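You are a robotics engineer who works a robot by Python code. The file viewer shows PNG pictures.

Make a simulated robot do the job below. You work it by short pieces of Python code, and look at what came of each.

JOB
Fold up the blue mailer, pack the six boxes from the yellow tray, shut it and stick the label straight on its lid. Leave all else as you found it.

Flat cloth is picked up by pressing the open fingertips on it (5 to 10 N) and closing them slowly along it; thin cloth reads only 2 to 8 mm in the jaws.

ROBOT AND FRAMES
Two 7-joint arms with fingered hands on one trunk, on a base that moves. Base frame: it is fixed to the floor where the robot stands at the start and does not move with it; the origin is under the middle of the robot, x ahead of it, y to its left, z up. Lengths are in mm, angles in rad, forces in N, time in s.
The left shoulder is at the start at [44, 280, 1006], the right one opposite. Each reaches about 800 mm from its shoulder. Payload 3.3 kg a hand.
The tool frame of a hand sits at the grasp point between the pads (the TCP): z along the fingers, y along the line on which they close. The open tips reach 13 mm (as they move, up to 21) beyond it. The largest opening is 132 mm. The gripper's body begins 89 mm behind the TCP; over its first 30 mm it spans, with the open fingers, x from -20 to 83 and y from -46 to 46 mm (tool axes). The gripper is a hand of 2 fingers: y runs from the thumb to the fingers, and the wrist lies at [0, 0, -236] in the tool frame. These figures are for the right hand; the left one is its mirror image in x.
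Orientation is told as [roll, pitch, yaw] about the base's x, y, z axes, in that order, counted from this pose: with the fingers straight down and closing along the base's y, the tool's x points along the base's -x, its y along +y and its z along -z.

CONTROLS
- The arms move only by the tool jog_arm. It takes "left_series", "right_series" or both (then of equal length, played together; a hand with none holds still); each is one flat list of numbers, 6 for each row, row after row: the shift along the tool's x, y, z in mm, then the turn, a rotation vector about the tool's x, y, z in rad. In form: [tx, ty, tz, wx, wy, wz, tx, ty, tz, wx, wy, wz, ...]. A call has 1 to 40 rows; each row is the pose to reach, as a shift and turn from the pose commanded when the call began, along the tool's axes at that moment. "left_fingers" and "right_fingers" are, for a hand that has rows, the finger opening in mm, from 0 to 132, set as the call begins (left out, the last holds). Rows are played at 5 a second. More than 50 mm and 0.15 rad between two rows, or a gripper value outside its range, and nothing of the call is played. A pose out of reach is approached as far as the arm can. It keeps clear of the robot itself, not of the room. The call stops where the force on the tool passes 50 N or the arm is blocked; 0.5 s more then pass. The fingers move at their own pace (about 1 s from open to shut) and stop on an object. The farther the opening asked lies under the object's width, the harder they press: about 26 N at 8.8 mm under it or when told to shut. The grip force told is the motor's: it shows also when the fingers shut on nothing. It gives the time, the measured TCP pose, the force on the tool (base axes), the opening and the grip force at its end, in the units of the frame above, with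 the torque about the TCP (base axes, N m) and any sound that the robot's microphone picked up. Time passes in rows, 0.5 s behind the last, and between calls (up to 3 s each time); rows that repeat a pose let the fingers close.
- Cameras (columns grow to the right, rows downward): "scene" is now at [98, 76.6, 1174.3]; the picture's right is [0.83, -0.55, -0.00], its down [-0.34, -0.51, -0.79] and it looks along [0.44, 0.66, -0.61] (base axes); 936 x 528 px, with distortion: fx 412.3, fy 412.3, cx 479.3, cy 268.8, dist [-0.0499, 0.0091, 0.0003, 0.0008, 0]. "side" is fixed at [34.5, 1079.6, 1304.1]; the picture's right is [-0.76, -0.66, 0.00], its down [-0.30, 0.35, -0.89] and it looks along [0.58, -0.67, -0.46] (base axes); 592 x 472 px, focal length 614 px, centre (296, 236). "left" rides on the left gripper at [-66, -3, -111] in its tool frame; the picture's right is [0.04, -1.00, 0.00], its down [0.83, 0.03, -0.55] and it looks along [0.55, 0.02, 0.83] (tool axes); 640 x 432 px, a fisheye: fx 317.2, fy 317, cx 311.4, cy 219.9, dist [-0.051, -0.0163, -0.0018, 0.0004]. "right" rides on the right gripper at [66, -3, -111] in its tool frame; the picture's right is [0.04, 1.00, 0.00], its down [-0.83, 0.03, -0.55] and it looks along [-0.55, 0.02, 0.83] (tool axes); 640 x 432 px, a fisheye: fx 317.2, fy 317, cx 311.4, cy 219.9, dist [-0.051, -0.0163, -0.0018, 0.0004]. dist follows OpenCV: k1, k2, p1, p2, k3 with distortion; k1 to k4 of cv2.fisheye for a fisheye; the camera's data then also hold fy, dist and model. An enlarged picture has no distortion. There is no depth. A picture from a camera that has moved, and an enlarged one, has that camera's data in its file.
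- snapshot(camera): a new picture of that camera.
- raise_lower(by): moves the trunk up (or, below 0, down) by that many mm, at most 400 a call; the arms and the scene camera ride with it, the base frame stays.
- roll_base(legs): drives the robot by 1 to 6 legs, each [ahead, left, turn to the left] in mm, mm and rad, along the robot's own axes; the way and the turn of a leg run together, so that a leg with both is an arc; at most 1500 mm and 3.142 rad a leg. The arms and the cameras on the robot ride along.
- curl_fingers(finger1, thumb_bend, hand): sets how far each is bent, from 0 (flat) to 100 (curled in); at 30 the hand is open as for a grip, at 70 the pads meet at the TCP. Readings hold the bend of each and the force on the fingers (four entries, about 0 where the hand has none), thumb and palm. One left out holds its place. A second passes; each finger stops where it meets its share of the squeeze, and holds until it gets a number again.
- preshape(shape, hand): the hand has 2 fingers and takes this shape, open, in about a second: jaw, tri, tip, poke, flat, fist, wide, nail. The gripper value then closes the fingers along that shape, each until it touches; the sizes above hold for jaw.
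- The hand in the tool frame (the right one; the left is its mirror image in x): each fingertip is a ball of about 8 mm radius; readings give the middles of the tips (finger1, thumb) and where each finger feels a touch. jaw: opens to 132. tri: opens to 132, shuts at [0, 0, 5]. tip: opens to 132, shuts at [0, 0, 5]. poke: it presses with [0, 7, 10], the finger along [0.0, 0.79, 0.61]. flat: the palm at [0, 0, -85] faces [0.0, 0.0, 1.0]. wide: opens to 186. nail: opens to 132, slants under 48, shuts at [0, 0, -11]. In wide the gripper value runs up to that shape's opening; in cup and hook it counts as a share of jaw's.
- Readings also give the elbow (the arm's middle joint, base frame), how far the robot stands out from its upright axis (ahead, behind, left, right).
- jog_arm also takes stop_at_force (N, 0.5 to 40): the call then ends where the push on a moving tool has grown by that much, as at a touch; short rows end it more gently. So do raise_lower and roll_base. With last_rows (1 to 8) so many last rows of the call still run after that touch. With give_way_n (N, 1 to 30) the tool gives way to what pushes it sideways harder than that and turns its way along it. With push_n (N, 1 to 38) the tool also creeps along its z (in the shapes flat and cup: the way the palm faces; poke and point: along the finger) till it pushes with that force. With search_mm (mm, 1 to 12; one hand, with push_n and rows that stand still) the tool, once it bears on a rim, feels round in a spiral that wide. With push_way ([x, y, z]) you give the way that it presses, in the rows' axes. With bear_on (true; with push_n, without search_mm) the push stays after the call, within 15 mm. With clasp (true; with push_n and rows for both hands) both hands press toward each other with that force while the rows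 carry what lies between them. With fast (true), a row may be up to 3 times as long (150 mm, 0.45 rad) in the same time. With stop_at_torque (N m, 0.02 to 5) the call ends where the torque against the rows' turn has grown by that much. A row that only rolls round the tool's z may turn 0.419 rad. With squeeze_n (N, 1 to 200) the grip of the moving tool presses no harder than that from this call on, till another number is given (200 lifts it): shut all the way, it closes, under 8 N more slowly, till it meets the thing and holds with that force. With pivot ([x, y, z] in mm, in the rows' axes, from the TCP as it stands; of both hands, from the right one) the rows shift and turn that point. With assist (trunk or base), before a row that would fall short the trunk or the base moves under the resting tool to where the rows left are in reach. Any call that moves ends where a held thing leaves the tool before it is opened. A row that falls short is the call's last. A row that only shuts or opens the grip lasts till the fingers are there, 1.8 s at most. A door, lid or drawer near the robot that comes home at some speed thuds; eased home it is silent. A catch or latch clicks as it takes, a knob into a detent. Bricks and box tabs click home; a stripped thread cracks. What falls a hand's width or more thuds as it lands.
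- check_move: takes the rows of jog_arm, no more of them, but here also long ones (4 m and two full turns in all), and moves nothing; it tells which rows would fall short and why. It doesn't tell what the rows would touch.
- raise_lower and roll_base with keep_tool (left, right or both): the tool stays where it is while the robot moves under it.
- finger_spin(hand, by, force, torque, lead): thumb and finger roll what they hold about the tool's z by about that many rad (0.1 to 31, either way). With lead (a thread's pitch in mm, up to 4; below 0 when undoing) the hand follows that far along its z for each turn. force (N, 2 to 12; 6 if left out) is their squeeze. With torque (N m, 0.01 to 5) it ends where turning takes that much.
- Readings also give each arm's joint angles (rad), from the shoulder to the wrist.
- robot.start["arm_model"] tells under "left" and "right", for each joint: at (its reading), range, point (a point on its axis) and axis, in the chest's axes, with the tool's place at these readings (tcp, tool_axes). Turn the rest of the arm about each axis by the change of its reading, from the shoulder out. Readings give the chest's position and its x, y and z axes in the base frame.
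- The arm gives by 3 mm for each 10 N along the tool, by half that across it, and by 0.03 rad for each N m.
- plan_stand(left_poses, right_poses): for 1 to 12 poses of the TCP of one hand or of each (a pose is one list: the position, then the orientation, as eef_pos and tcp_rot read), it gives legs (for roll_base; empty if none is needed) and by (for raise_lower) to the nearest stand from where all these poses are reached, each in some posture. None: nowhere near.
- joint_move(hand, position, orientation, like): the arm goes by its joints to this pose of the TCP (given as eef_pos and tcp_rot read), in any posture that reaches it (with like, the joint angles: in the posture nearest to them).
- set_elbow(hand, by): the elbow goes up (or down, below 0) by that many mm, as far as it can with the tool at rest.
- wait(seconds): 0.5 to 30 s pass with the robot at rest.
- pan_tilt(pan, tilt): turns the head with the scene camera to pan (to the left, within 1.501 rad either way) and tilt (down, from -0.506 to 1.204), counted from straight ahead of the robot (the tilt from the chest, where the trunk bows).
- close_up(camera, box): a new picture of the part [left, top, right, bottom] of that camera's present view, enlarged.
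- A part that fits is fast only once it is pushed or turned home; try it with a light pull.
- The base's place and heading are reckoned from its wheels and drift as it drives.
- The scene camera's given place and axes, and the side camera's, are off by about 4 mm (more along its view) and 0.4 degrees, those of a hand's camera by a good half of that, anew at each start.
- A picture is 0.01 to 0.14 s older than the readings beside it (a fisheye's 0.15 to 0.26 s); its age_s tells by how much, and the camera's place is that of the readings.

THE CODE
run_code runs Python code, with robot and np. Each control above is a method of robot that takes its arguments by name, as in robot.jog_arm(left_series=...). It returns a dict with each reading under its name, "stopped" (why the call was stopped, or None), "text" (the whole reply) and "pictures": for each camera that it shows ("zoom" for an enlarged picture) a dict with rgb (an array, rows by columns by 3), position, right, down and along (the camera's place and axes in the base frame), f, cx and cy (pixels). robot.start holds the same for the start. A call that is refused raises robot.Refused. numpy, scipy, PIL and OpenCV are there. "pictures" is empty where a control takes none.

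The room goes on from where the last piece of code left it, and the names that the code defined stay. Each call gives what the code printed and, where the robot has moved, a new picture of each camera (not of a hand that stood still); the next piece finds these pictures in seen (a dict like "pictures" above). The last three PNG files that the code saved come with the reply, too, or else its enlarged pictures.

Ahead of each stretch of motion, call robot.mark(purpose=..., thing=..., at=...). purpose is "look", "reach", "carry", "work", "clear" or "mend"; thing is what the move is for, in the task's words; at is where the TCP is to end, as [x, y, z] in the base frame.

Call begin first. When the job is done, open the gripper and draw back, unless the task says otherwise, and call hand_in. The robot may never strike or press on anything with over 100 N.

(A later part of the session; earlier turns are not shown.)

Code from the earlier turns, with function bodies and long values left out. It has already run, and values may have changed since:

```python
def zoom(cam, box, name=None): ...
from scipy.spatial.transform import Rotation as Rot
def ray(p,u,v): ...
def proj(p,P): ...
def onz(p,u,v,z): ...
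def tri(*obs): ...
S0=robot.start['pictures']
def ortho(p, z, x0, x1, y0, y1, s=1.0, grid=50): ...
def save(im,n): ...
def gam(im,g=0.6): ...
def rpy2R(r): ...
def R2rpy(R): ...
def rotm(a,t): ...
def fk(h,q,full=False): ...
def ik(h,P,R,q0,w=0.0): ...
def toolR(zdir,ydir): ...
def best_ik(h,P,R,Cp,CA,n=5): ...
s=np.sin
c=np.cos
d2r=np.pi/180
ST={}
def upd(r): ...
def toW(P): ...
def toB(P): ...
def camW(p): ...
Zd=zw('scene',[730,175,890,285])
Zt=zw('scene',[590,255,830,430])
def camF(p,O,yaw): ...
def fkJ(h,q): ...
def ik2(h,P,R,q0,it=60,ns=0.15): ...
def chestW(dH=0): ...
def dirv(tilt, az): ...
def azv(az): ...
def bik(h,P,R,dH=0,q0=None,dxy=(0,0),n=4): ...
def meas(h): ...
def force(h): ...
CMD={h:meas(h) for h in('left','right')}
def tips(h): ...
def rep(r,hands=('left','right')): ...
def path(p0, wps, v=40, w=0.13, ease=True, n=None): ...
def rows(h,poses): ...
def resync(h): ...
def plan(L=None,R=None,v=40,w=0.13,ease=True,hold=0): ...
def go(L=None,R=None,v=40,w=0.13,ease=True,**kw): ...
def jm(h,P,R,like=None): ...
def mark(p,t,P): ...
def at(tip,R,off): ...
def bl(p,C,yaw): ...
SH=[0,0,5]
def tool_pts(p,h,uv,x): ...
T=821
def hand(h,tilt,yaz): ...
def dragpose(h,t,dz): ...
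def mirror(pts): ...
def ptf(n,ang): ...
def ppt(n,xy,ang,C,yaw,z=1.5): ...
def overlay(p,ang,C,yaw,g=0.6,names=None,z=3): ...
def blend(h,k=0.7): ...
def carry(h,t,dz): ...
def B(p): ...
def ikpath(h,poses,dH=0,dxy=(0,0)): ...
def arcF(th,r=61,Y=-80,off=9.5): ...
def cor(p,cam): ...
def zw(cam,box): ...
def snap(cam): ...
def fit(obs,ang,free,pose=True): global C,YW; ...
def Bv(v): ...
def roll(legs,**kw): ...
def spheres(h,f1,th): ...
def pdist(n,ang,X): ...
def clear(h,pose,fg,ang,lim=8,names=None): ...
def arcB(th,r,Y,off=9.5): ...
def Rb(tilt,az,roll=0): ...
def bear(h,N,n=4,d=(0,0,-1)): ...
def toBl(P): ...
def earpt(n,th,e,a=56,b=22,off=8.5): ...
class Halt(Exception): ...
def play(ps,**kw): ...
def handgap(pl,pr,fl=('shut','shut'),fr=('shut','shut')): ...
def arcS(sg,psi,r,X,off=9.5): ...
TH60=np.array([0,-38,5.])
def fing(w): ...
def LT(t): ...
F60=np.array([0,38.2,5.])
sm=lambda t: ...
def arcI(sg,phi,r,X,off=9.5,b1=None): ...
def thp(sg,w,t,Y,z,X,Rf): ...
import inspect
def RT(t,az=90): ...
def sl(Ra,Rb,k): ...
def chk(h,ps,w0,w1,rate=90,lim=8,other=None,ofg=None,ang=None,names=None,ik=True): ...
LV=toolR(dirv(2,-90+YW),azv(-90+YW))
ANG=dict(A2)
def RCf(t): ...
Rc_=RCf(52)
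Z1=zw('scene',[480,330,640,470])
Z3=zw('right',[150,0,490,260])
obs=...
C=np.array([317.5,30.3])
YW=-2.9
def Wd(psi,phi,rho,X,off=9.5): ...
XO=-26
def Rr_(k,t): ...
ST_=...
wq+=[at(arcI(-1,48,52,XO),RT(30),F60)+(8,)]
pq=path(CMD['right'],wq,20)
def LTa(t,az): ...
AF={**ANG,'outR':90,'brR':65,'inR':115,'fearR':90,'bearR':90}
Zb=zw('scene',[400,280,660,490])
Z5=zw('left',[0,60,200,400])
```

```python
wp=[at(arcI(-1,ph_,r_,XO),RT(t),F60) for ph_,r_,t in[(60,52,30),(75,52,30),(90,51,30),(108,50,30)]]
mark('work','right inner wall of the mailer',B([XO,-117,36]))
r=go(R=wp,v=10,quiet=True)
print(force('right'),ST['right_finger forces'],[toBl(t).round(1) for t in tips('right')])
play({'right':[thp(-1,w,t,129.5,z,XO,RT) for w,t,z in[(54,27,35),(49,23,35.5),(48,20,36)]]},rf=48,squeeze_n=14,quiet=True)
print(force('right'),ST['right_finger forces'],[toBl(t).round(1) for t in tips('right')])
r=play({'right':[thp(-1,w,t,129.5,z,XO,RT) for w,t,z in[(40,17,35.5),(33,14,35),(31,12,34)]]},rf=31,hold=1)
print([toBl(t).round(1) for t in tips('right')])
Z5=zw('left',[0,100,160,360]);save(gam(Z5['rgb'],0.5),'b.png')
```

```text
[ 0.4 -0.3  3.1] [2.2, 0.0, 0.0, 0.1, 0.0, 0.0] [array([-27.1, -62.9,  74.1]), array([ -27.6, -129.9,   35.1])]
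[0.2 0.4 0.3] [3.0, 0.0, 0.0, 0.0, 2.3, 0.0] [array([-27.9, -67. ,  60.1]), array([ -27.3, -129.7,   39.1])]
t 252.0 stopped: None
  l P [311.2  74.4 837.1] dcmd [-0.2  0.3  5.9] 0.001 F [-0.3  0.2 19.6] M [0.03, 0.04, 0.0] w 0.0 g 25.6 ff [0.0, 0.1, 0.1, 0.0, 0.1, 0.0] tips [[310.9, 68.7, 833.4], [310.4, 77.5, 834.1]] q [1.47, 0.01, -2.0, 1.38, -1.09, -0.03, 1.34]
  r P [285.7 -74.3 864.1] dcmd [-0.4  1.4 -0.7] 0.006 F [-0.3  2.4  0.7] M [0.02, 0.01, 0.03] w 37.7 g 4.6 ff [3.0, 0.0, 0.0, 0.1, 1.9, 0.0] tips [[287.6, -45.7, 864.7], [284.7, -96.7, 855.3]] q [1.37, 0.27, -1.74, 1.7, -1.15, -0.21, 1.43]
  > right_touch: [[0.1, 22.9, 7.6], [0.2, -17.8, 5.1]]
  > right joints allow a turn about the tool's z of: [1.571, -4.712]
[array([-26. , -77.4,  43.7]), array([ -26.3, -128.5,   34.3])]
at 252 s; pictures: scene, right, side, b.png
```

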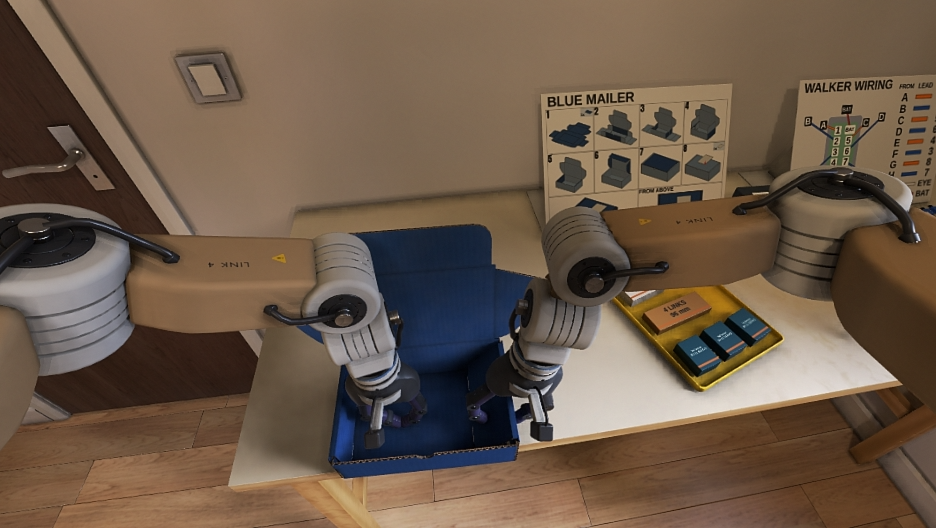

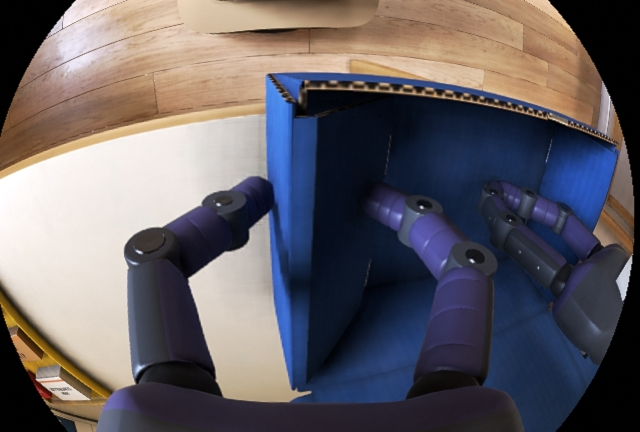

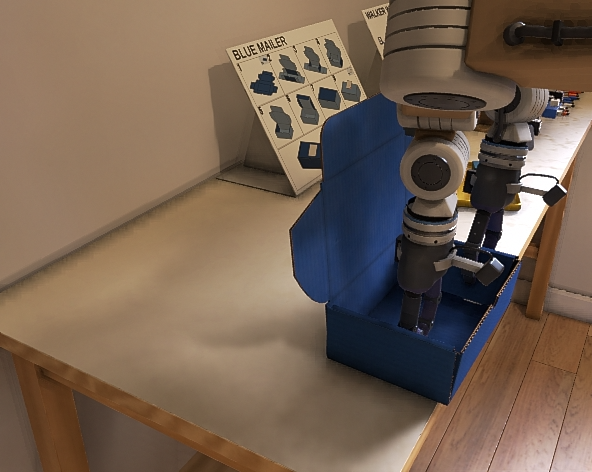

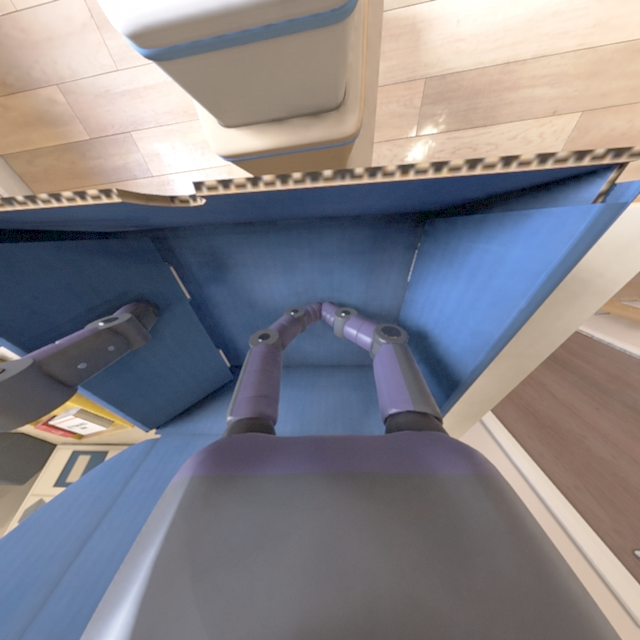

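```python
r=play({'right':[thp(-1,w,t,130,z,XO,RT) for w,t,z in[(26,12,33),(20,12,32),(14,12,31.5),(10,12,31),(8,12,31)]]},rf=5,squeeze_n=14,hold=3)
print([toBl(t).round(1) for t in tips('right')])
Z5=zw('left',[20,110,110,300]);save(gam(Z5['rgb'],0.45),'b.png')
Z6=zw('right',[230,50,420,400]);save(gam(Z6['rgb'],0.5),'a.png')
```

```text
t 253.8 stopped: None
  l P [311.2  74.4 837.1] dcmd [-0.   0.1  5.9] 0.000 F [-1.   0.8 20. ] M [0.03, 0.0, 0.02] w 0.0 g 26.5 ff [0.0, 0.1, 0.1, 0.1, 0.0, 0.0] tips [[310.9, 68.7, 833.4], [310.4, 77.5, 834.1]] q [1.47, 0.01, -2.0, 1.38, -1.09, -0.03, 1.34]
  r P [283.2 -84.7 860.8] dcmd [-2.3  2.7  1.4] 0.009 F [1.1 2.6 1.9] M [0.03, 0.02, 0.0] w 21.3 g 13.9 ff [11.7, 0.0, 0.0, 0.0, 8.7, 0.0] tips [[284.0, -66.1, 860.7], [282.7, -96.3, 856.0]] q [1.36, 0.3, -1.75, 1.72, -1.14, -0.22, 1.4]
  > right_touch: [[-0.9, 13.1, 5.2], [-0.3, -7.1, 4.1]]
  > right joints allow a turn about the tool's z of: [1.745, -4.712]
[array([-28.5, -98. ,  39.7]), array([ -28.4, -128.2,   35. ])]
at 254 s; pictures: scene, right, side, b.png, a.png
```

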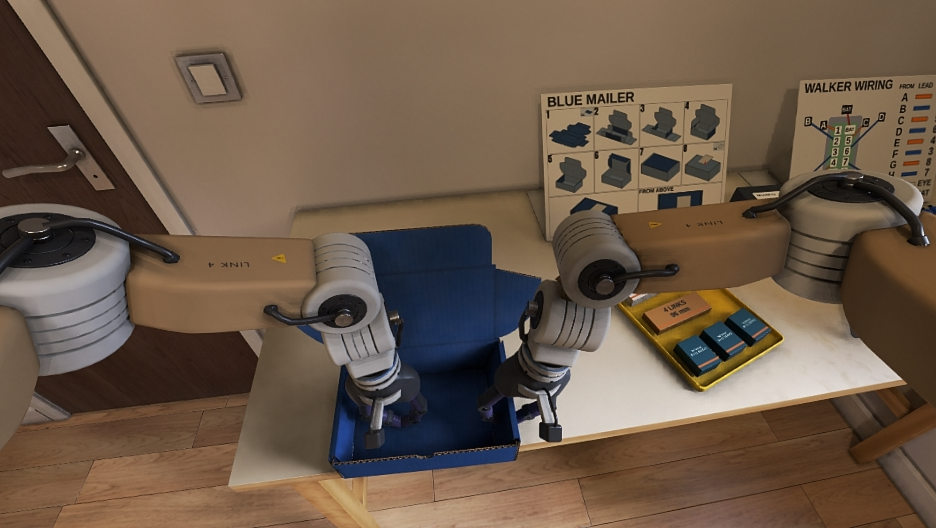

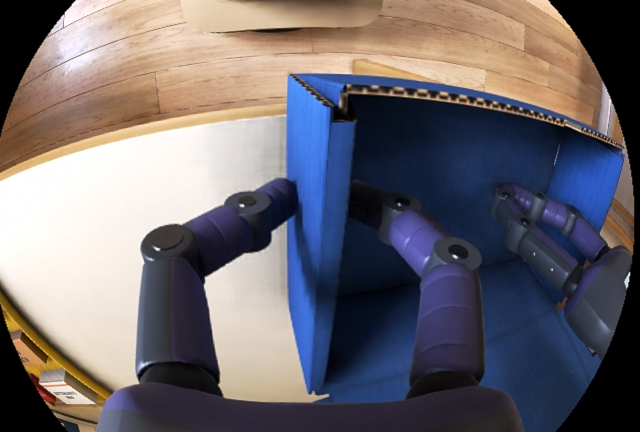

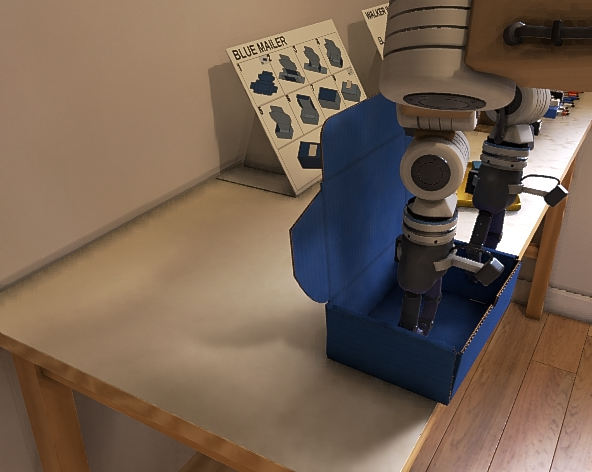

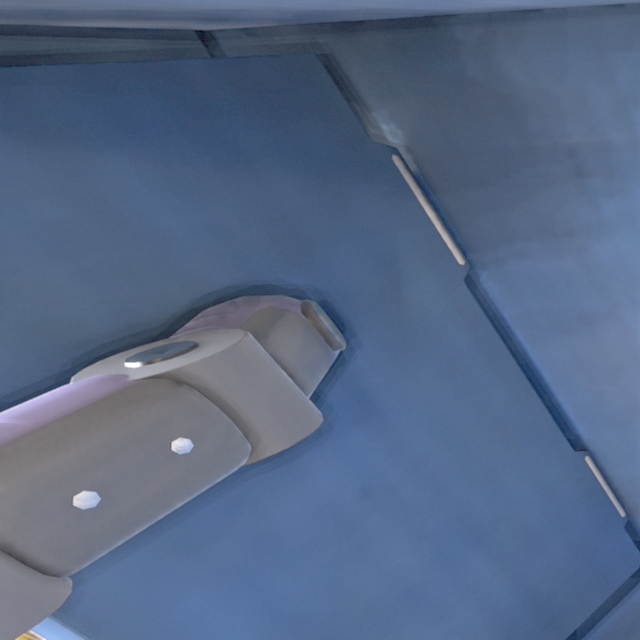

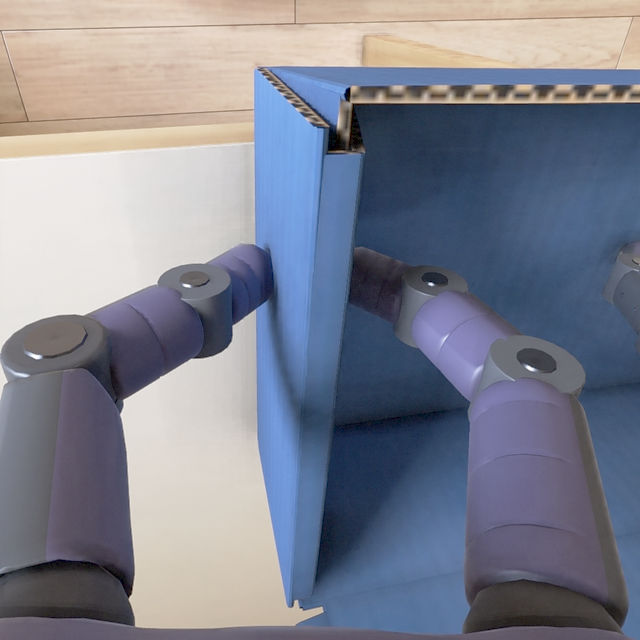

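```python
r=play({'right':[thp(-1,w,t,130,z,XO,RT) for w,t,z in[(8,11,31.5),(7,10,32),(7,10,32)]]},rf=0,squeeze_n=26,hold=3)
print([toBl(t).round(1) for t in tips('right')])
Z5=zw('left',[20,110,110,300]);save(gam(Z5['rgb'],0.45),'b.png')
```

```text
t 255.1 stopped: None
  l P [311.2  74.4 837.1] dcmd [-0.2  0.2  6. ] 0.000 F [-1.3 -0.7 19.7] M [0.02, 0.05, 0.01] w 0.0 g 26.0 ff [0.0, 0.1, 0.0, 0.0, 0.0, 0.0] tips [[310.9, 68.7, 833.4], [310.4, 77.5, 834.1]] q [1.47, 0.01, -2.0, 1.38, -1.09, -0.03, 1.34]
  r P [284.7 -85.9 860.9] dcmd [-0.8  1.7  0.9] 0.005 F [ 1.5  3.1 -0.7] M [0.03, 0.02, 0.0] w 17.9 g 25.9 ff [22.1, 0.0, 0.2, 0.0, 18.0, 0.0] tips [[286.3, -70.3, 859.3], [283.8, -96.6, 855.8]] q [1.37, 0.26, -1.75, 1.69, -1.18, -0.21, 1.43]
  > right_touch: [[0.2, 11.1, 4.1], [-0.2, -5.8, 2.5]]
  > right joints allow a turn about the tool's z of: [1.571, -4.712]
[array([ -26.1, -102.1,   38.3]), array([ -27.2, -128.5,   34.8])]
at 255 s; pictures: scene, right, side, b.png
```

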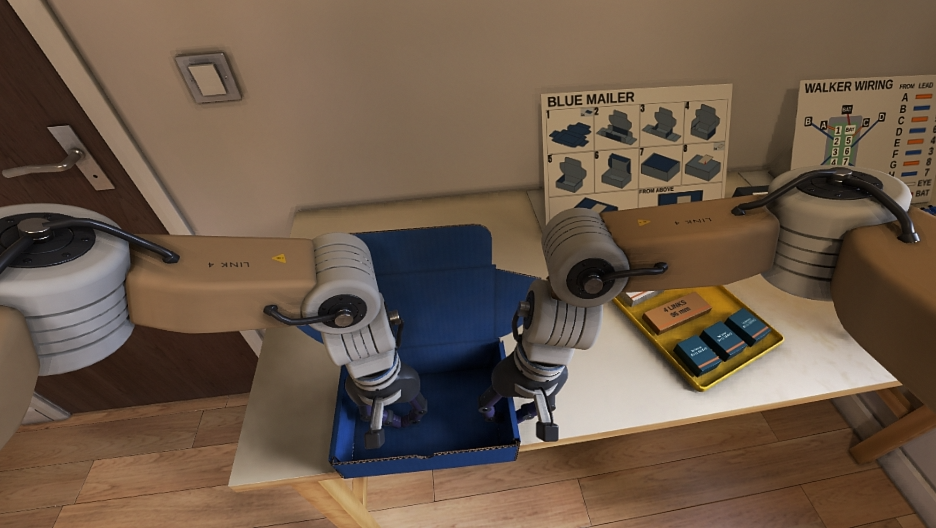

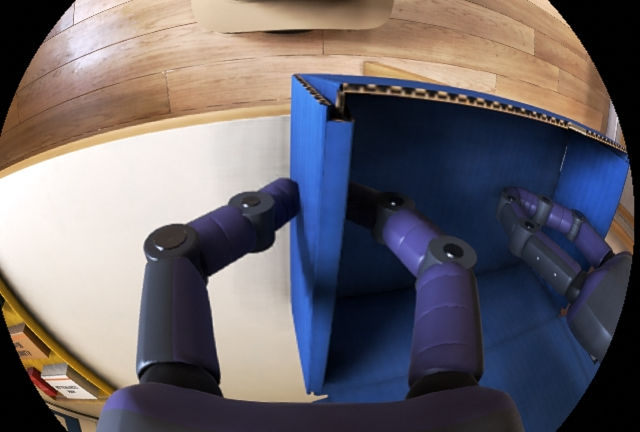

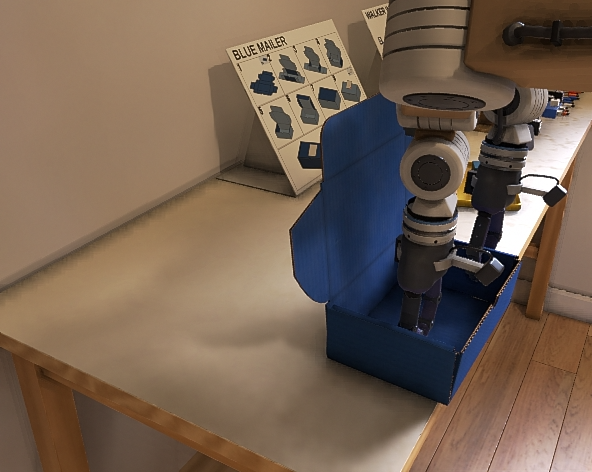

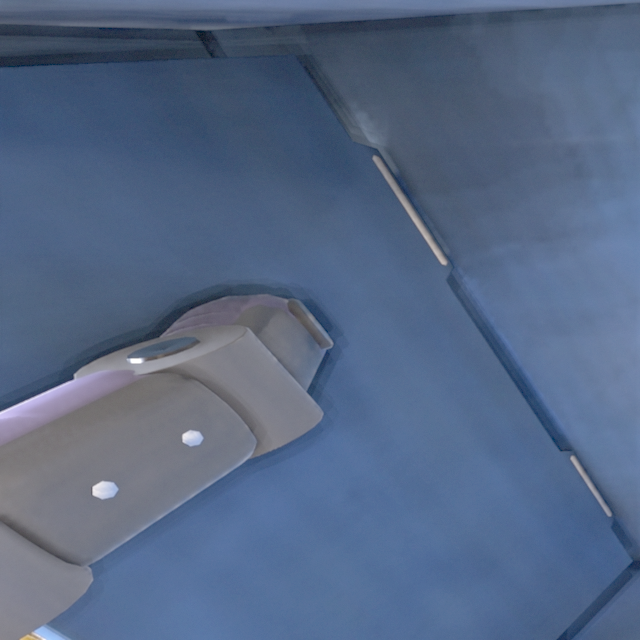

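```python
P,R=CMD['right'];pv=P+R@np.array([0,0,5.])
r=play({'right':[at(pv+[0,0,dz]+Bv([0,dy,0]),RT(t),SH) for t,dz,dy in[(13,0.5,-0.5),(16,1,-1),(19,1.5,-1.5),(20,1.5,-1.5)]]},hold=2)
print([toBl(t).round(1) for t in tips('right')])
Z5=zw('left',[20,110,110,300]);save(gam(Z5['rgb'],0.45),'b.png')
```

```text
t 257.3 stopped: None
  l P [311.2  74.3 837.1] dcmd [-0.2 -0.1  5.9] 0.000 F [-1.8  0.5 19.4] M [0.01, 0.01, -0.03] w 0.0 g 25.8 ff [0.0, 0.0, 0.0, 0.1, 0.0, 0.1] tips [[310.9, 68.6, 833.4], [310.4, 77.4, 834.1]] q [1.47, 0.01, -2.0, 1.38, -1.09, -0.03, 1.34]
  r P [283.9 -88.  859.4] dcmd [-1.5  2.  -1.8] 0.002 F [ 0.7  2.9 -0.7] M [-0.09, -0.0, -0.03] w 13.7 g 26.5 ff [22.2, 0.1, 0.1, 0.1, 19.1, 0.1] tips [[284.3, -75.1, 859.4], [284.0, -95.2, 855.3]] q [1.3, 0.44, -1.72, 1.78, -1.01, -0.22, 1.28]
  > right_touch: [[0.1, 7.9, 2.2], [0.0, -3.0, 2.5]]
  > right joints allow a turn about the tool's z of: [1.92, -4.538]
[array([ -27.8, -106.9,   38.4]), array([ -27.2, -127. ,   34.3])]
at 257 s; pictures: scene, right, side, b.png
```

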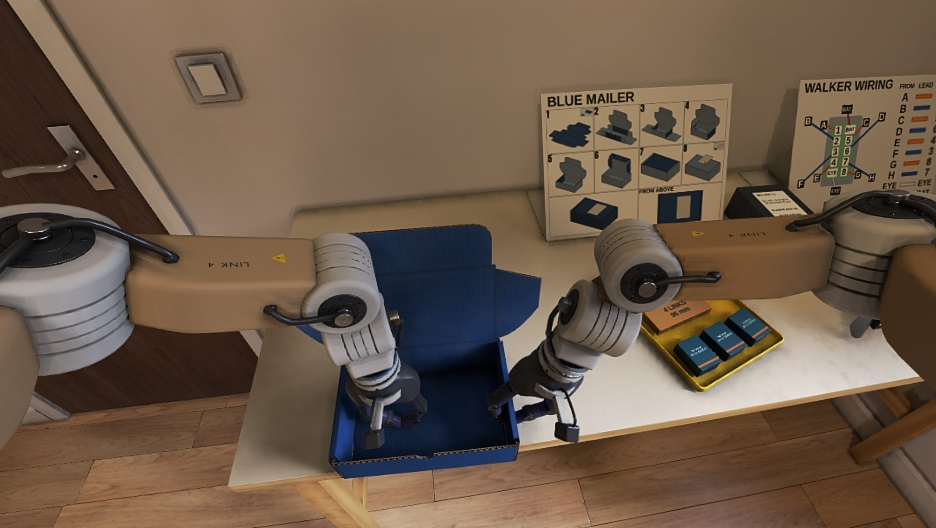

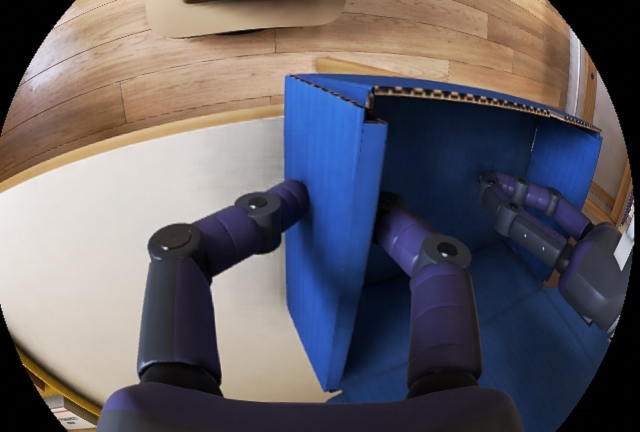

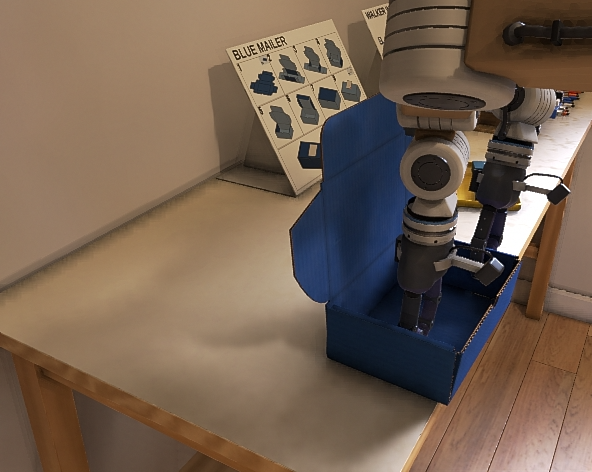

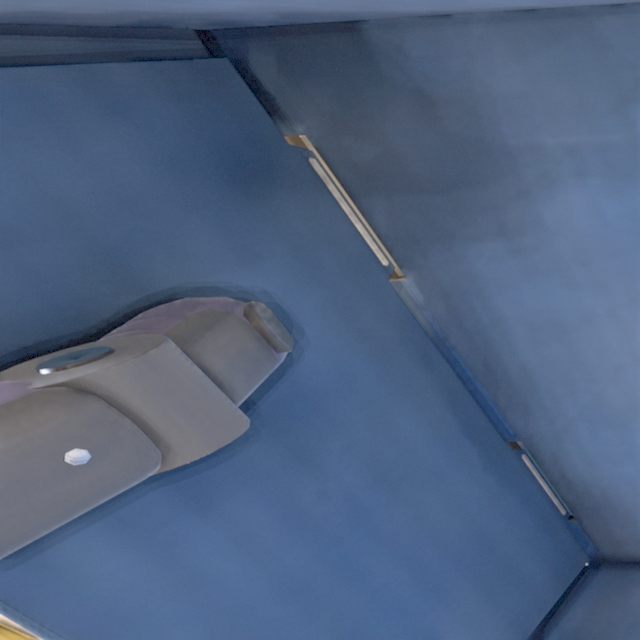

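```python
ANG.update(outR=90,brR=70,inR=110,fearR=90,bearR=90)
pr=meas('right')
for X,t,az in ((40,25,70),(40,30,70),(42,32,72),(42,36,72)):
    p=at(B([X,-116,86]),LTa(t,az),[0,-5,4.4]);b=bik('left',*p,q0=ST['left_joint angles'])
    print(X,t,az,handgap(p,pr,('shut','shut'),(fing(10),fing(10))),clear('left',p,('shut','shut'),ANG,20,names=['lid','tuck','dustR','dustL','back']),'e%.0f m%.2f'%(b[2],b[3]),b[1].round(2))
Rq=LTa(32,72);TS=np.array([0,-5,4.4])
PL,RL_=meas('left')
wL=[(PL+[0,0,25],RL_,15),at(B([18,-10,85]),LTa(16,80),TS),at(B([38,-85,102]),LTa(29,73),TS),at(B([42,-116,98]),Rq,TS)+(16,),at(B([42,-116,90]),Rq,TS)+(8,)]
pp=path(CMD['left'],wL,32)
chk('left',pp,0,0,other=pr,ofg=(fing(10),fing(10)),lim=12)
```

```text
40 25 70 (12, 'cam', 'body') {} e0 m0.29 [ 1.5 -0.1 -1.8  1.2 -0.9 -0.1  1.6]
40 30 70 (17, 'cam', 'body') {} e0 m0.38 [ 1.4 -0.  -1.7  1.3 -0.8 -0.1  1.6]
42 32 72 (21, 'cam', 'body') {} e0 m0.41 [ 1.4  0.  -1.7  1.3 -0.8 -0.1  1.5]
42 36 72 (26, 'cam', 'body') {} e0 m0.48 [ 1.4  0.1 -1.7  1.4 -0.7 -0.2  1.4]
0 [-8. 43. 15.] w0 {'f1_2/base': (0, 'i'), 'th_2/base': (-1, 'i'), 'th_2/table': 2}  e0 m0.40
1 [-9. 44. 26.] w0 {'f1_2/base': (11, 'i'), 'th_2/base': (10, 'i')}  e0 m0.41
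2 [-9. 44. 42.] w0 {}  e0 m0.41
3 [-1. 30. 62.] w0 {}  e0 m0.46
4 [12.  2. 83.] w0 {}  e0 m0.49
5 [ 23. -25.  95.] w0 {}  e0 m0.49
6 [ 32. -57. 104.] w0 {}  e0 m0.48
7 [ 38. -85. 108.] w0 {}  e0 m0.47
8 [  41. -105.  107.] w0 {}  e0 m0.43
9 [  43. -118.  105.] w0 {'th_2/brR': (12, 'o'), 'th_2/inR': (12, 'i')}  e0 m0.41
10 [  43. -118.  100.] w0 {'th_2/outR': (9, 'i'), 'th_2/brR': (7, 'o'), 'th_2/inR': (7, 'i')} (24, 'cam', 'body') e0 m0.42
11 [  43. -118.   96.] w0 {'th_2/bearR': (9, 'i'), 'f1_2/outR': (11, 'o'), 'th_2/outR': (6, 'i'), 'f1_2/brR': (11, 'o'), 'th_2/brR': (3, 'o'), 'f1_2/inR': (11, 'i'), 'th_2/inR': (3, 'i')} (23, 'cam', 'body') e0 m0.41
[ 1.4  0.  -1.7  1.3 -0.8 -0.1  1.5]
at 257 s; pictures: none, as the robot has not moved
```

```python
mark('reach','top of the right side wall of the mailer',pp[-1][0])
r=play({'left':pp},quiet=True)
print([toBl(t).round(1) for t in tips('left')],[toBl(t).round(1) for t in tips('right')],force('left'),force('right'))
P,R=CMD['left']
mark('work','right inner wall of the mailer: press the tabs home',P+[0,0,-14])
ps={'left':[(P+[0,0,-2.0*(i+1)],R) for i in range(10)],'right':[CMD['right']]*10}
r=play(ps,rf=7.5,stop_at_force=27)
print([toBl(t).round(1) for t in tips('left')],[toBl(t).round(1) for t in tips('right')])
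Z5=zw('left',[380,0,600,260]);save(gam(Z5['rgb'],0.45),'b.png')
```

```text
[array([  44.2, -124.2,   93. ]), array([  41.4, -115.6,   88.4])] [array([ -27.8, -108.3,   40.2]), array([ -27.2, -128. ,   35.7])] [-1.  -0.1  1. ] [-0.8 -0.7 -0.5]
t 262.7 stopped: None
  l P [353.5 -89.7 903.3] dcmd [-0.3 -0.3  8. ] 0.008 F [-2.7  1.9 22.6] M [0.05, 0.0, 0.01] w 0.0 g 26.2 ff [0.1, 0.0, 0.0, 0.1, 0.0, 0.0] tips [[356.4, -100.9, 903.9], [354.0, -91.7, 904.1]] q [1.38, 0.0, -1.74, 1.32, -0.78, -0.14, 1.49]
  r P [283.6 -89.7 861. ] dcmd [-0.3 -0.4 -0.2] 0.000 F [ 0.6 -2.7  0. ] M [-0.08, 0.01, 0.03] w 12.4 g 14.2 ff [10.0, 0.0, 0.0, 0.0, 12.9, 0.1] tips [[284.7, -77.4, 860.5], [282.8, -98.9, 854.8]] q [1.31, 0.45, -1.72, 1.78, -1.01, -0.22, 1.28]
  > right_touch: [[-0.1, 6.3, 1.8], [0.0, -3.9, 3.9]]
  > left joints allow a turn about the tool's z of: [5.061, -2.269]
  > right joints allow a turn about the tool's z of: [1.92, -4.538]
  > heard: click, click
[array([  45.5, -129.1,   82.9]), array([  42.7, -120. ,   83.1])] [array([ -27.3, -109.2,   39.5]), array([ -28.1, -130.8,   33.8])]
at 263 s; pictures: scene, left, side, b.png
```

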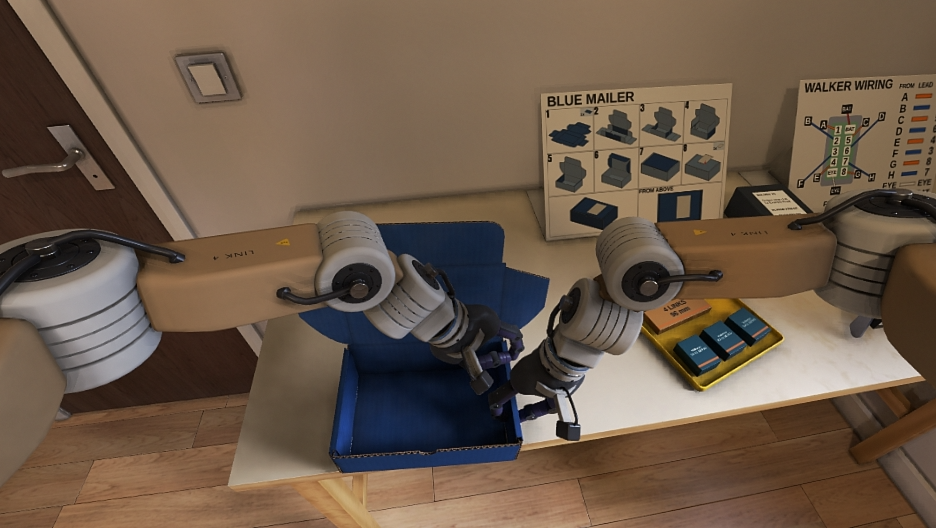

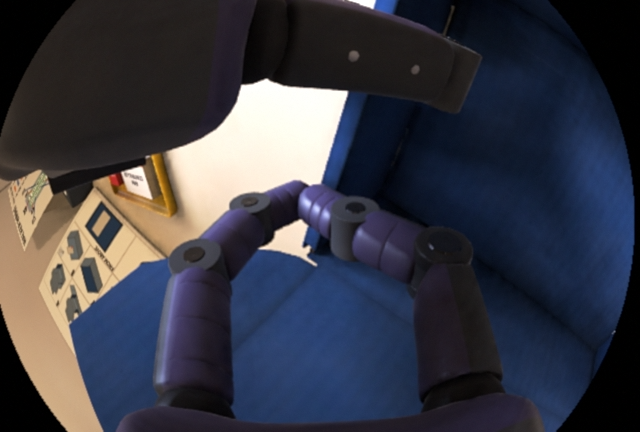

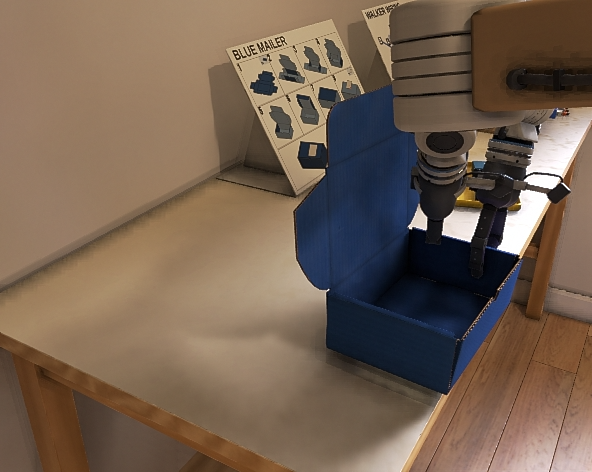

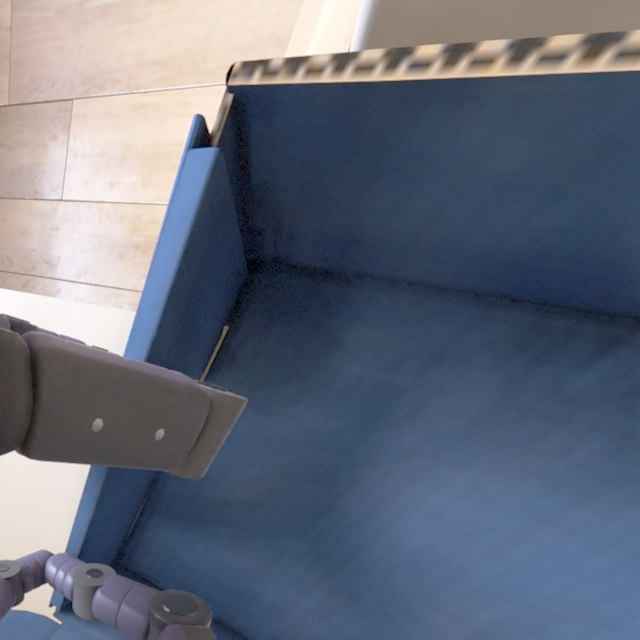

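```python
print({k:v for k,v in ST.items() if 'stands' in k or 'trunk' in k or 'chest' in k or 'head' in k or 'robot' in k})
print(Zt.keys(),Zt['position'],Zd['position'],S0['position'])
save(gam(Zt['rgb'],0.9),'a.png');save(gam(Zd['rgb'],0.9),'b.png')
Zd2=zw('scene',[715,170,835,250]);save(gam(Zd2['rgb'],0.9),'c.png')
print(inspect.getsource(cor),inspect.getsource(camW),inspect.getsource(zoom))
```

```text
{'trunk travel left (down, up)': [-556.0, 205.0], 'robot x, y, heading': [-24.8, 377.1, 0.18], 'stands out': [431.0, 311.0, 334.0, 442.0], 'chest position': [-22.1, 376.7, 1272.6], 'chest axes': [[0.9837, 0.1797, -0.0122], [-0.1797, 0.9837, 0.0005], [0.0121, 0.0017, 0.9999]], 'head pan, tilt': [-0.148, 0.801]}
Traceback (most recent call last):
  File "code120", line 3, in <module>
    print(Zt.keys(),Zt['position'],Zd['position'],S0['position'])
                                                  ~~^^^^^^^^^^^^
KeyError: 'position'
at 263 s; pictures: none, as the robot has not moved
```

```python
print(Zt['position'],Zd['position'],S0.keys())
save(gam(Zt['rgb'],0.9),'a.png');save(gam(Zd['rgb'],0.9),'b.png')
Zd2=zw('scene',[715,170,835,250]);save(gam(Zd2['rgb'],0.9),'c.png');print(Zd2['position'])
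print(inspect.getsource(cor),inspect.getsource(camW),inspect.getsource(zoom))
```

```text
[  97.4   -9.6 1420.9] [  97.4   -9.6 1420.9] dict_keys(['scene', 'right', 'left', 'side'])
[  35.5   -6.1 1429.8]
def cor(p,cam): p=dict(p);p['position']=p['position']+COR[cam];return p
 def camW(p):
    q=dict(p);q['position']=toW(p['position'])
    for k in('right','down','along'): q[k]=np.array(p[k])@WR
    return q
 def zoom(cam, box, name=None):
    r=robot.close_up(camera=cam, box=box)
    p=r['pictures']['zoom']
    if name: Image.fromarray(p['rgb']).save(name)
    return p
at 263 s; pictures: a.png, b.png, c.png
```

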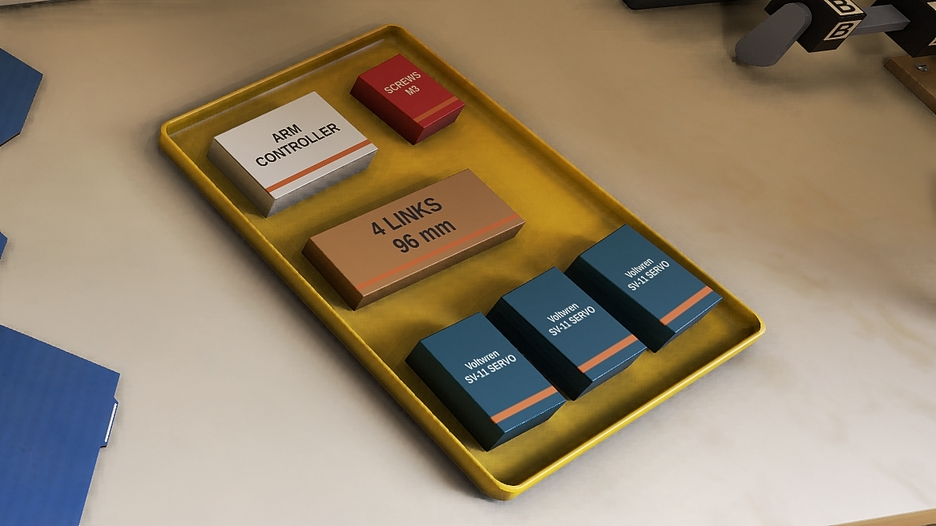

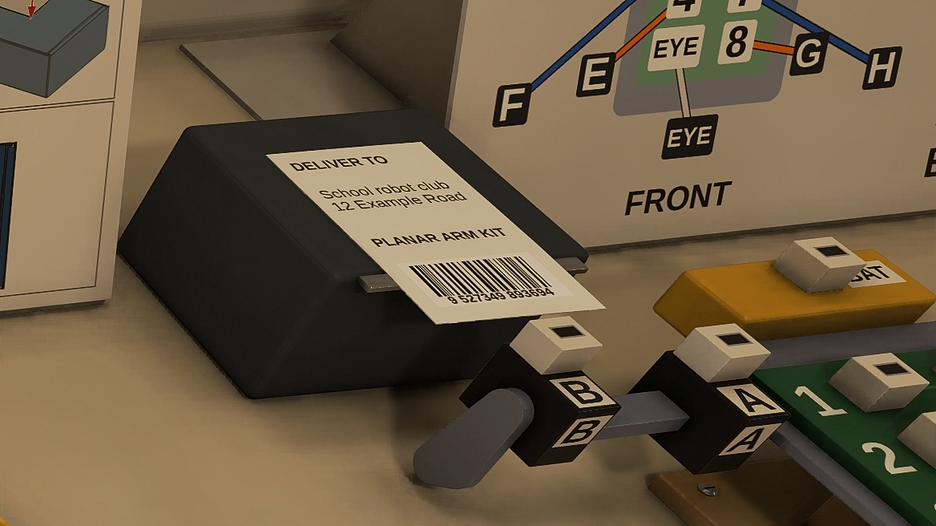

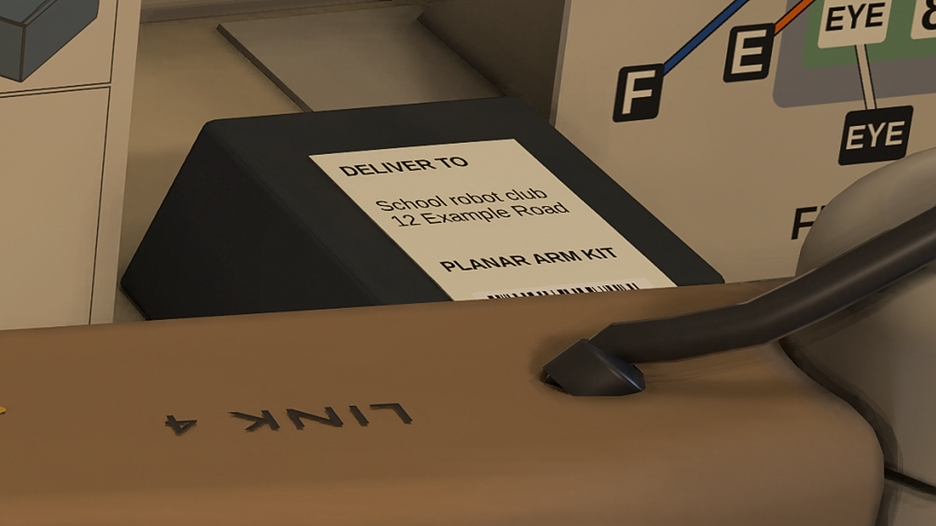

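```python
def height(p,top,bot,z0):
    Pb=onz(p,*bot,z0);o,d=ray(p,*top);t=((Pb-o)[:2]@d[:2])/(d[:2]@d[:2]);return (o+d*t)[2],Pb
def rect(Q):
    Q=np.array(Q);e1=(Q[1]-Q[0]+Q[2]-Q[3])/2;e2=(Q[3]-Q[0]+Q[2]-Q[1])/2
    return Q.mean(0),np.linalg.norm(e1),np.linalg.norm(e2),np.degrees(np.arctan2(e1[1],e1[0]))+90,(np.degrees(np.arctan2(-e2[1],-e2[0])))
IT={'white':([(213,137),(316,91),(378,149),(274,198)],(267,215)),'red':([(358,77),(401,53),(465,105),(422,130)],(413,145)),'brown':([(311,237),(468,168),(525,222),(363,296)],(355,309)),
's1':([(419,341),(481,311),(568,402),(504,436)],(487,450)),'s2':([(501,297),(557,266),(649,347),(592,381)],(574,400)),'s3':([(578,254),(628,224),(724,298),(675,331)],(656,352))}
Ztc=cor(Zt,'scene');Zdc=cor(Zd,'scene')
for n,(tp,bt) in IT.items():
    z,Pb=height(Ztc,tp[3],bt,T+3);Q=[onz(Ztc,*u,z) for u in tp];cc,a,b_,y1,y2=rect(Q)
    print(n,'h %.1f'%(z-T-3),cc.round(),'Ylen %.1f Xlen %.1f yaw %.1f %.1f'%(a,b_,y1,y2))
print([onz(Ztc,*u,T+16).round() for u in [(160,128),(393,24),(767,325),(508,495)]])
z,Pb=height(Zdc,(187,127),(118,250),T);print(z-T,Pb,onz(Zdc,249,398,T))
Q=[onz(Zdc,*u,z+1) for u in [(266,154),(422,142),(606,308),(436,324)]];print(np.round(Q),rect(Q))
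print(tri((Zdc,266,154),(Zd2,309,155)),tri((Zdc,422,142),(Zd2,514,139)))
save(gam(snap('side')['rgb'],0.8),'a.png')
Zi=zw('scene',[535,80,740,245]);save(gam(Zi['rgb'],0.8),'b.png')
```

```text
white h 16.7 [ 514. -392.  841.] Ylen 85.5 Xlen 53.5 yaw 18.2 18.4
red h 15.0 [ 546. -488.  839.] Ylen 42.0 Xlen 52.2 yaw 22.3 20.2
brown h 13.5 [ 444. -437.  838.] Ylen 124.4 Xlen 43.8 yaw 15.8 14.9
s1 h 17.9 [ 350. -426.  842.] Ylen 45.5 Xlen 59.2 yaw 15.9 14.8
s2 h 20.4 [ 370. -485.  844.] Ylen 45.2 Xlen 57.7 yaw 18.1 19.0
s3 h 21.2 [ 390. -545.  845.] Ylen 43.9 Xlen 57.8 yaw 19.9 22.1
[array([ 541., -314.,  837.]), array([ 607., -508.,  837.]), array([ 356., -596.,  837.]), array([ 288., -399.,  837.])]
73.43845252523829 [ 715.2 -702.6  821. ] [ 610.  -700.1  821. ]
[[ 691. -723.  895.]
 [ 689. -801.  895.]
 [ 574. -797.  895.]
 [ 575. -719.  895.]] (array([ 632.3, -759.8,  895.4]), np.float64(77.70774297049383), np.float64(115.9427662693189), np.float64(-1.210962598464647), np.float64(-2.1128436352697357))
(array([ 678.9, -708.3,  906.1]), [0.1, 0.1]) (array([ 671.8, -777.2,  910.6]), [0.2, 0.2])
at 263 s; pictures: a.png, b.png
```

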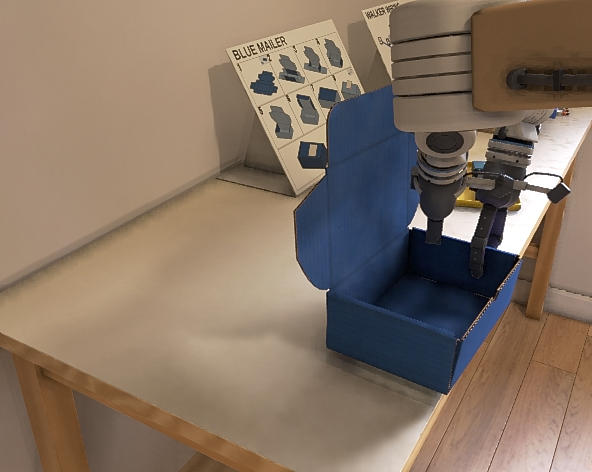

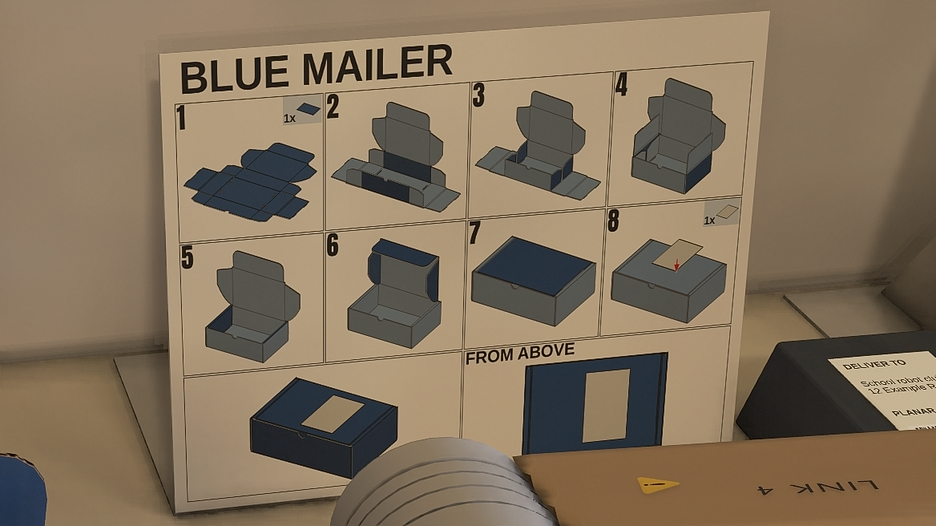

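```python
dxy=(56,-129)
def Rg(yaw,t,tf=0):
    # closing axis at azimuth yaw (finger1 forward), tool leaning so that it points t deg to the left
    return toolR(dirv(t,yaw+90),azv(yaw))
q0=[1.0,0.6,-1.6,1.6,-0.8,0,2.3]
for dH in (0,-80):
  print('dH',dH)
  for t in (0,12):
    for n,P,yaw in [('white',(514,-392,833),18),('red',(546,-488,833),21),('s1',(350,-426,835),16),('s3',(390,-545,835),20),('boxL',(433,-95,835),0),('boxR',(433,-195,835),0),('over',(433,-150,950),0)]:
        b=bik('right',np.array(P,float),Rg(yaw,t),dH=dH,dxy=dxy,q0=q0);print(t,n,b[1].round(2),'e%.0f m%.2f'%(b[2],b[3]))
  for t in (50,65):
    for n,P in [('label',(585,-758,900)),('stick',(385,-166,900))]:
        R=toolR(dirv(t,0),azv(0))
        b=bik('right',np.array(P,float),R,dH=dH,dxy=dxy);print(t,n,b[1].round(2),'e%.0f m%.2f'%(b[2],b[3]),b[4][3].round(),b[4][5].round())
```

```text
dH 0
0 white [ 1.4  0.  -2.5  0.5 -0.9  0.7  2. ] e0 m0.12
0 red [ 1.4  0.1 -2.6  0.2 -0.2  1.1  2.4] e157 m0.00
0 s1 [ 1.5  0.7 -2.   1.8 -1.1 -0.2  2.3] e0 m0.38
0 s3 [ 1.5  0.9 -2.   1.4 -1.1 -0.   1.8] e0 m0.39
0 boxL [ 1.4 -0.4 -2.6  0.3 -0.7  0.8  3. ] e78 m0.00
0 boxR [ 1.4 -0.2 -2.   0.7 -1.2  0.1  2.5] e0 m0.18
0 over [ 1.7 -0.3 -2.   0.8 -1.3  0.4  2.8] e0 m0.07
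12 white [ 1.4  0.1 -2.6  0.4 -0.6  1.   2.2] e18 m0.00
12 red [ 1.4  0.3 -2.6  0.4 -0.   1.1  2.5] e128 m0.00
12 s1 [ 1.4  0.8 -1.9  1.7 -1.   0.   2.1] e0 m0.45
12 s3 [ 1.4  0.8 -2.   1.2 -1.   0.3  1.6] e0 m0.42
12 boxL [ 1.4 -0.4 -2.2  0.5 -0.9  0.5  2.7] e15 m0.00
12 boxR [ 1.3  0.  -1.8  1.  -1.1  0.   2.5] e0 m0.37
12 over [ 1.6 -0.  -1.8  1.1 -1.2  0.2  2.8] e0 m0.24
50 label [ 1.1  0.8 -1.7  0.4 -0.1  0.5  1.6] e0 m0.34 [ 211. -612. 1172.] [ 404. -758. 1052.]
50 stick [ 0.8  0.2 -1.6  1.9 -0.3 -1.7  2. ] e0 m0.29 [ 235. -430. 1074.] [ 204. -166. 1052.]
65 label [ 0.8  0.8 -1.2  0.3  0.   0.5  1.3] e0 m0.32 [ 188. -609. 1132.] [ 371. -758. 1000.]
65 stick [ 1.1 -0.  -2.1  1.8 -0.1 -1.8  2.3] e0 m0.19 [ 270. -385. 1123.] [ 171. -166. 1000.]
dH -80
0 white [ 1.6  0.1 -2.2  0.7 -1.1  0.5  1.9] e0 m0.33
0 red [ 1.6  0.1 -2.6  0.4 -0.8  1.   1.9] e80 m0.00
0 s1 [ 1.8  0.7 -2.1  1.9 -1.1  0.   2.5] e0 m0.32
0 s3 [ 1.8  0.9 -2.1  1.6 -1.2  0.1  1.9] e0 m0.29
0 boxL [ 1.6 -0.4 -2.5  0.6 -1.   0.8  3. ] e102 m0.00
0 boxR [ 1.6 -0.1 -2.   1.  -1.3  0.2  2.7] e0 m0.21
0 over [ 1.9 -0.3 -2.1  0.9 -1.3  0.7  2.8] e0 m0.07
12 white [ 1.6  0.2 -2.4  0.6 -1.   0.8  1.9] e0 m0.19
12 red [ 1.5  0.2 -2.6  0.2 -0.1  1.4  2.5] e131 m0.00
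12 s1 [ 1.7  0.9 -2.   1.8 -1.1  0.1  2.3] e0 m0.38
12 s3 [ 1.7  0.9 -2.1  1.4 -1.1  0.4  1.7] e0 m0.32
12 boxL [ 1.5 -0.3 -1.9  0.7 -1.2  0.3  2.7] e0 m0.10
12 boxR [ 1.6  0.1 -1.8  1.2 -1.2  0.1  2.7] e0 m0.29
12 over [ 1.8 -0.  -1.8  1.2 -1.2  0.4  2.8] e0 m0.16
50 label [ 1.3  1.1 -1.5  0.8 -0.5  0.2  1.4] e0 m0.74 [ 178. -656. 1144.] [ 404. -758. 1052.]
50 stick [ 0.8  0.1 -1.4  2.  -0.2 -1.9  1.6] e0 m0.10 [ 231. -427.  989.] [ 204. -166. 1052.]
65 label [ 1.   1.1 -1.4  0.9  0.   0.2  1.5] e0 m0.88 [ 143. -668. 1114.] [ 371. -758. 1000.]
65 stick [ 1.1  0.1 -1.9  2.  -0.2 -2.   2.1] e0 m0.05 [ 274. -410. 1046.] [ 171. -166. 1000.]
at 263 s; pictures: none, as the robot has not moved
```

```python
Zr=zw('right',[120,0,520,160]);save(gam(Zr['rgb'],0.8),'a.png')
save(gam(Z3['rgb'],0.8),'b.png');print(Z3['position'],Zr['position'])
Zl=zw('left',[340,0,640,200]);save(gam(Zl['rgb'],0.8),'c.png');print(Zl['position'])
print({k:v for k,v in robot.start.items() if k not in('pictures','text','arm_model')}.get('stands out'))
```

```text
[ 292.9 -306.5 1002.2] [ 216.  -126.2  963.7]
[272.8 -47.3 995.1]
[389.0, 280.0, 797.0, 343.0]
at 263 s; pictures: a.png, b.png, c.png
```

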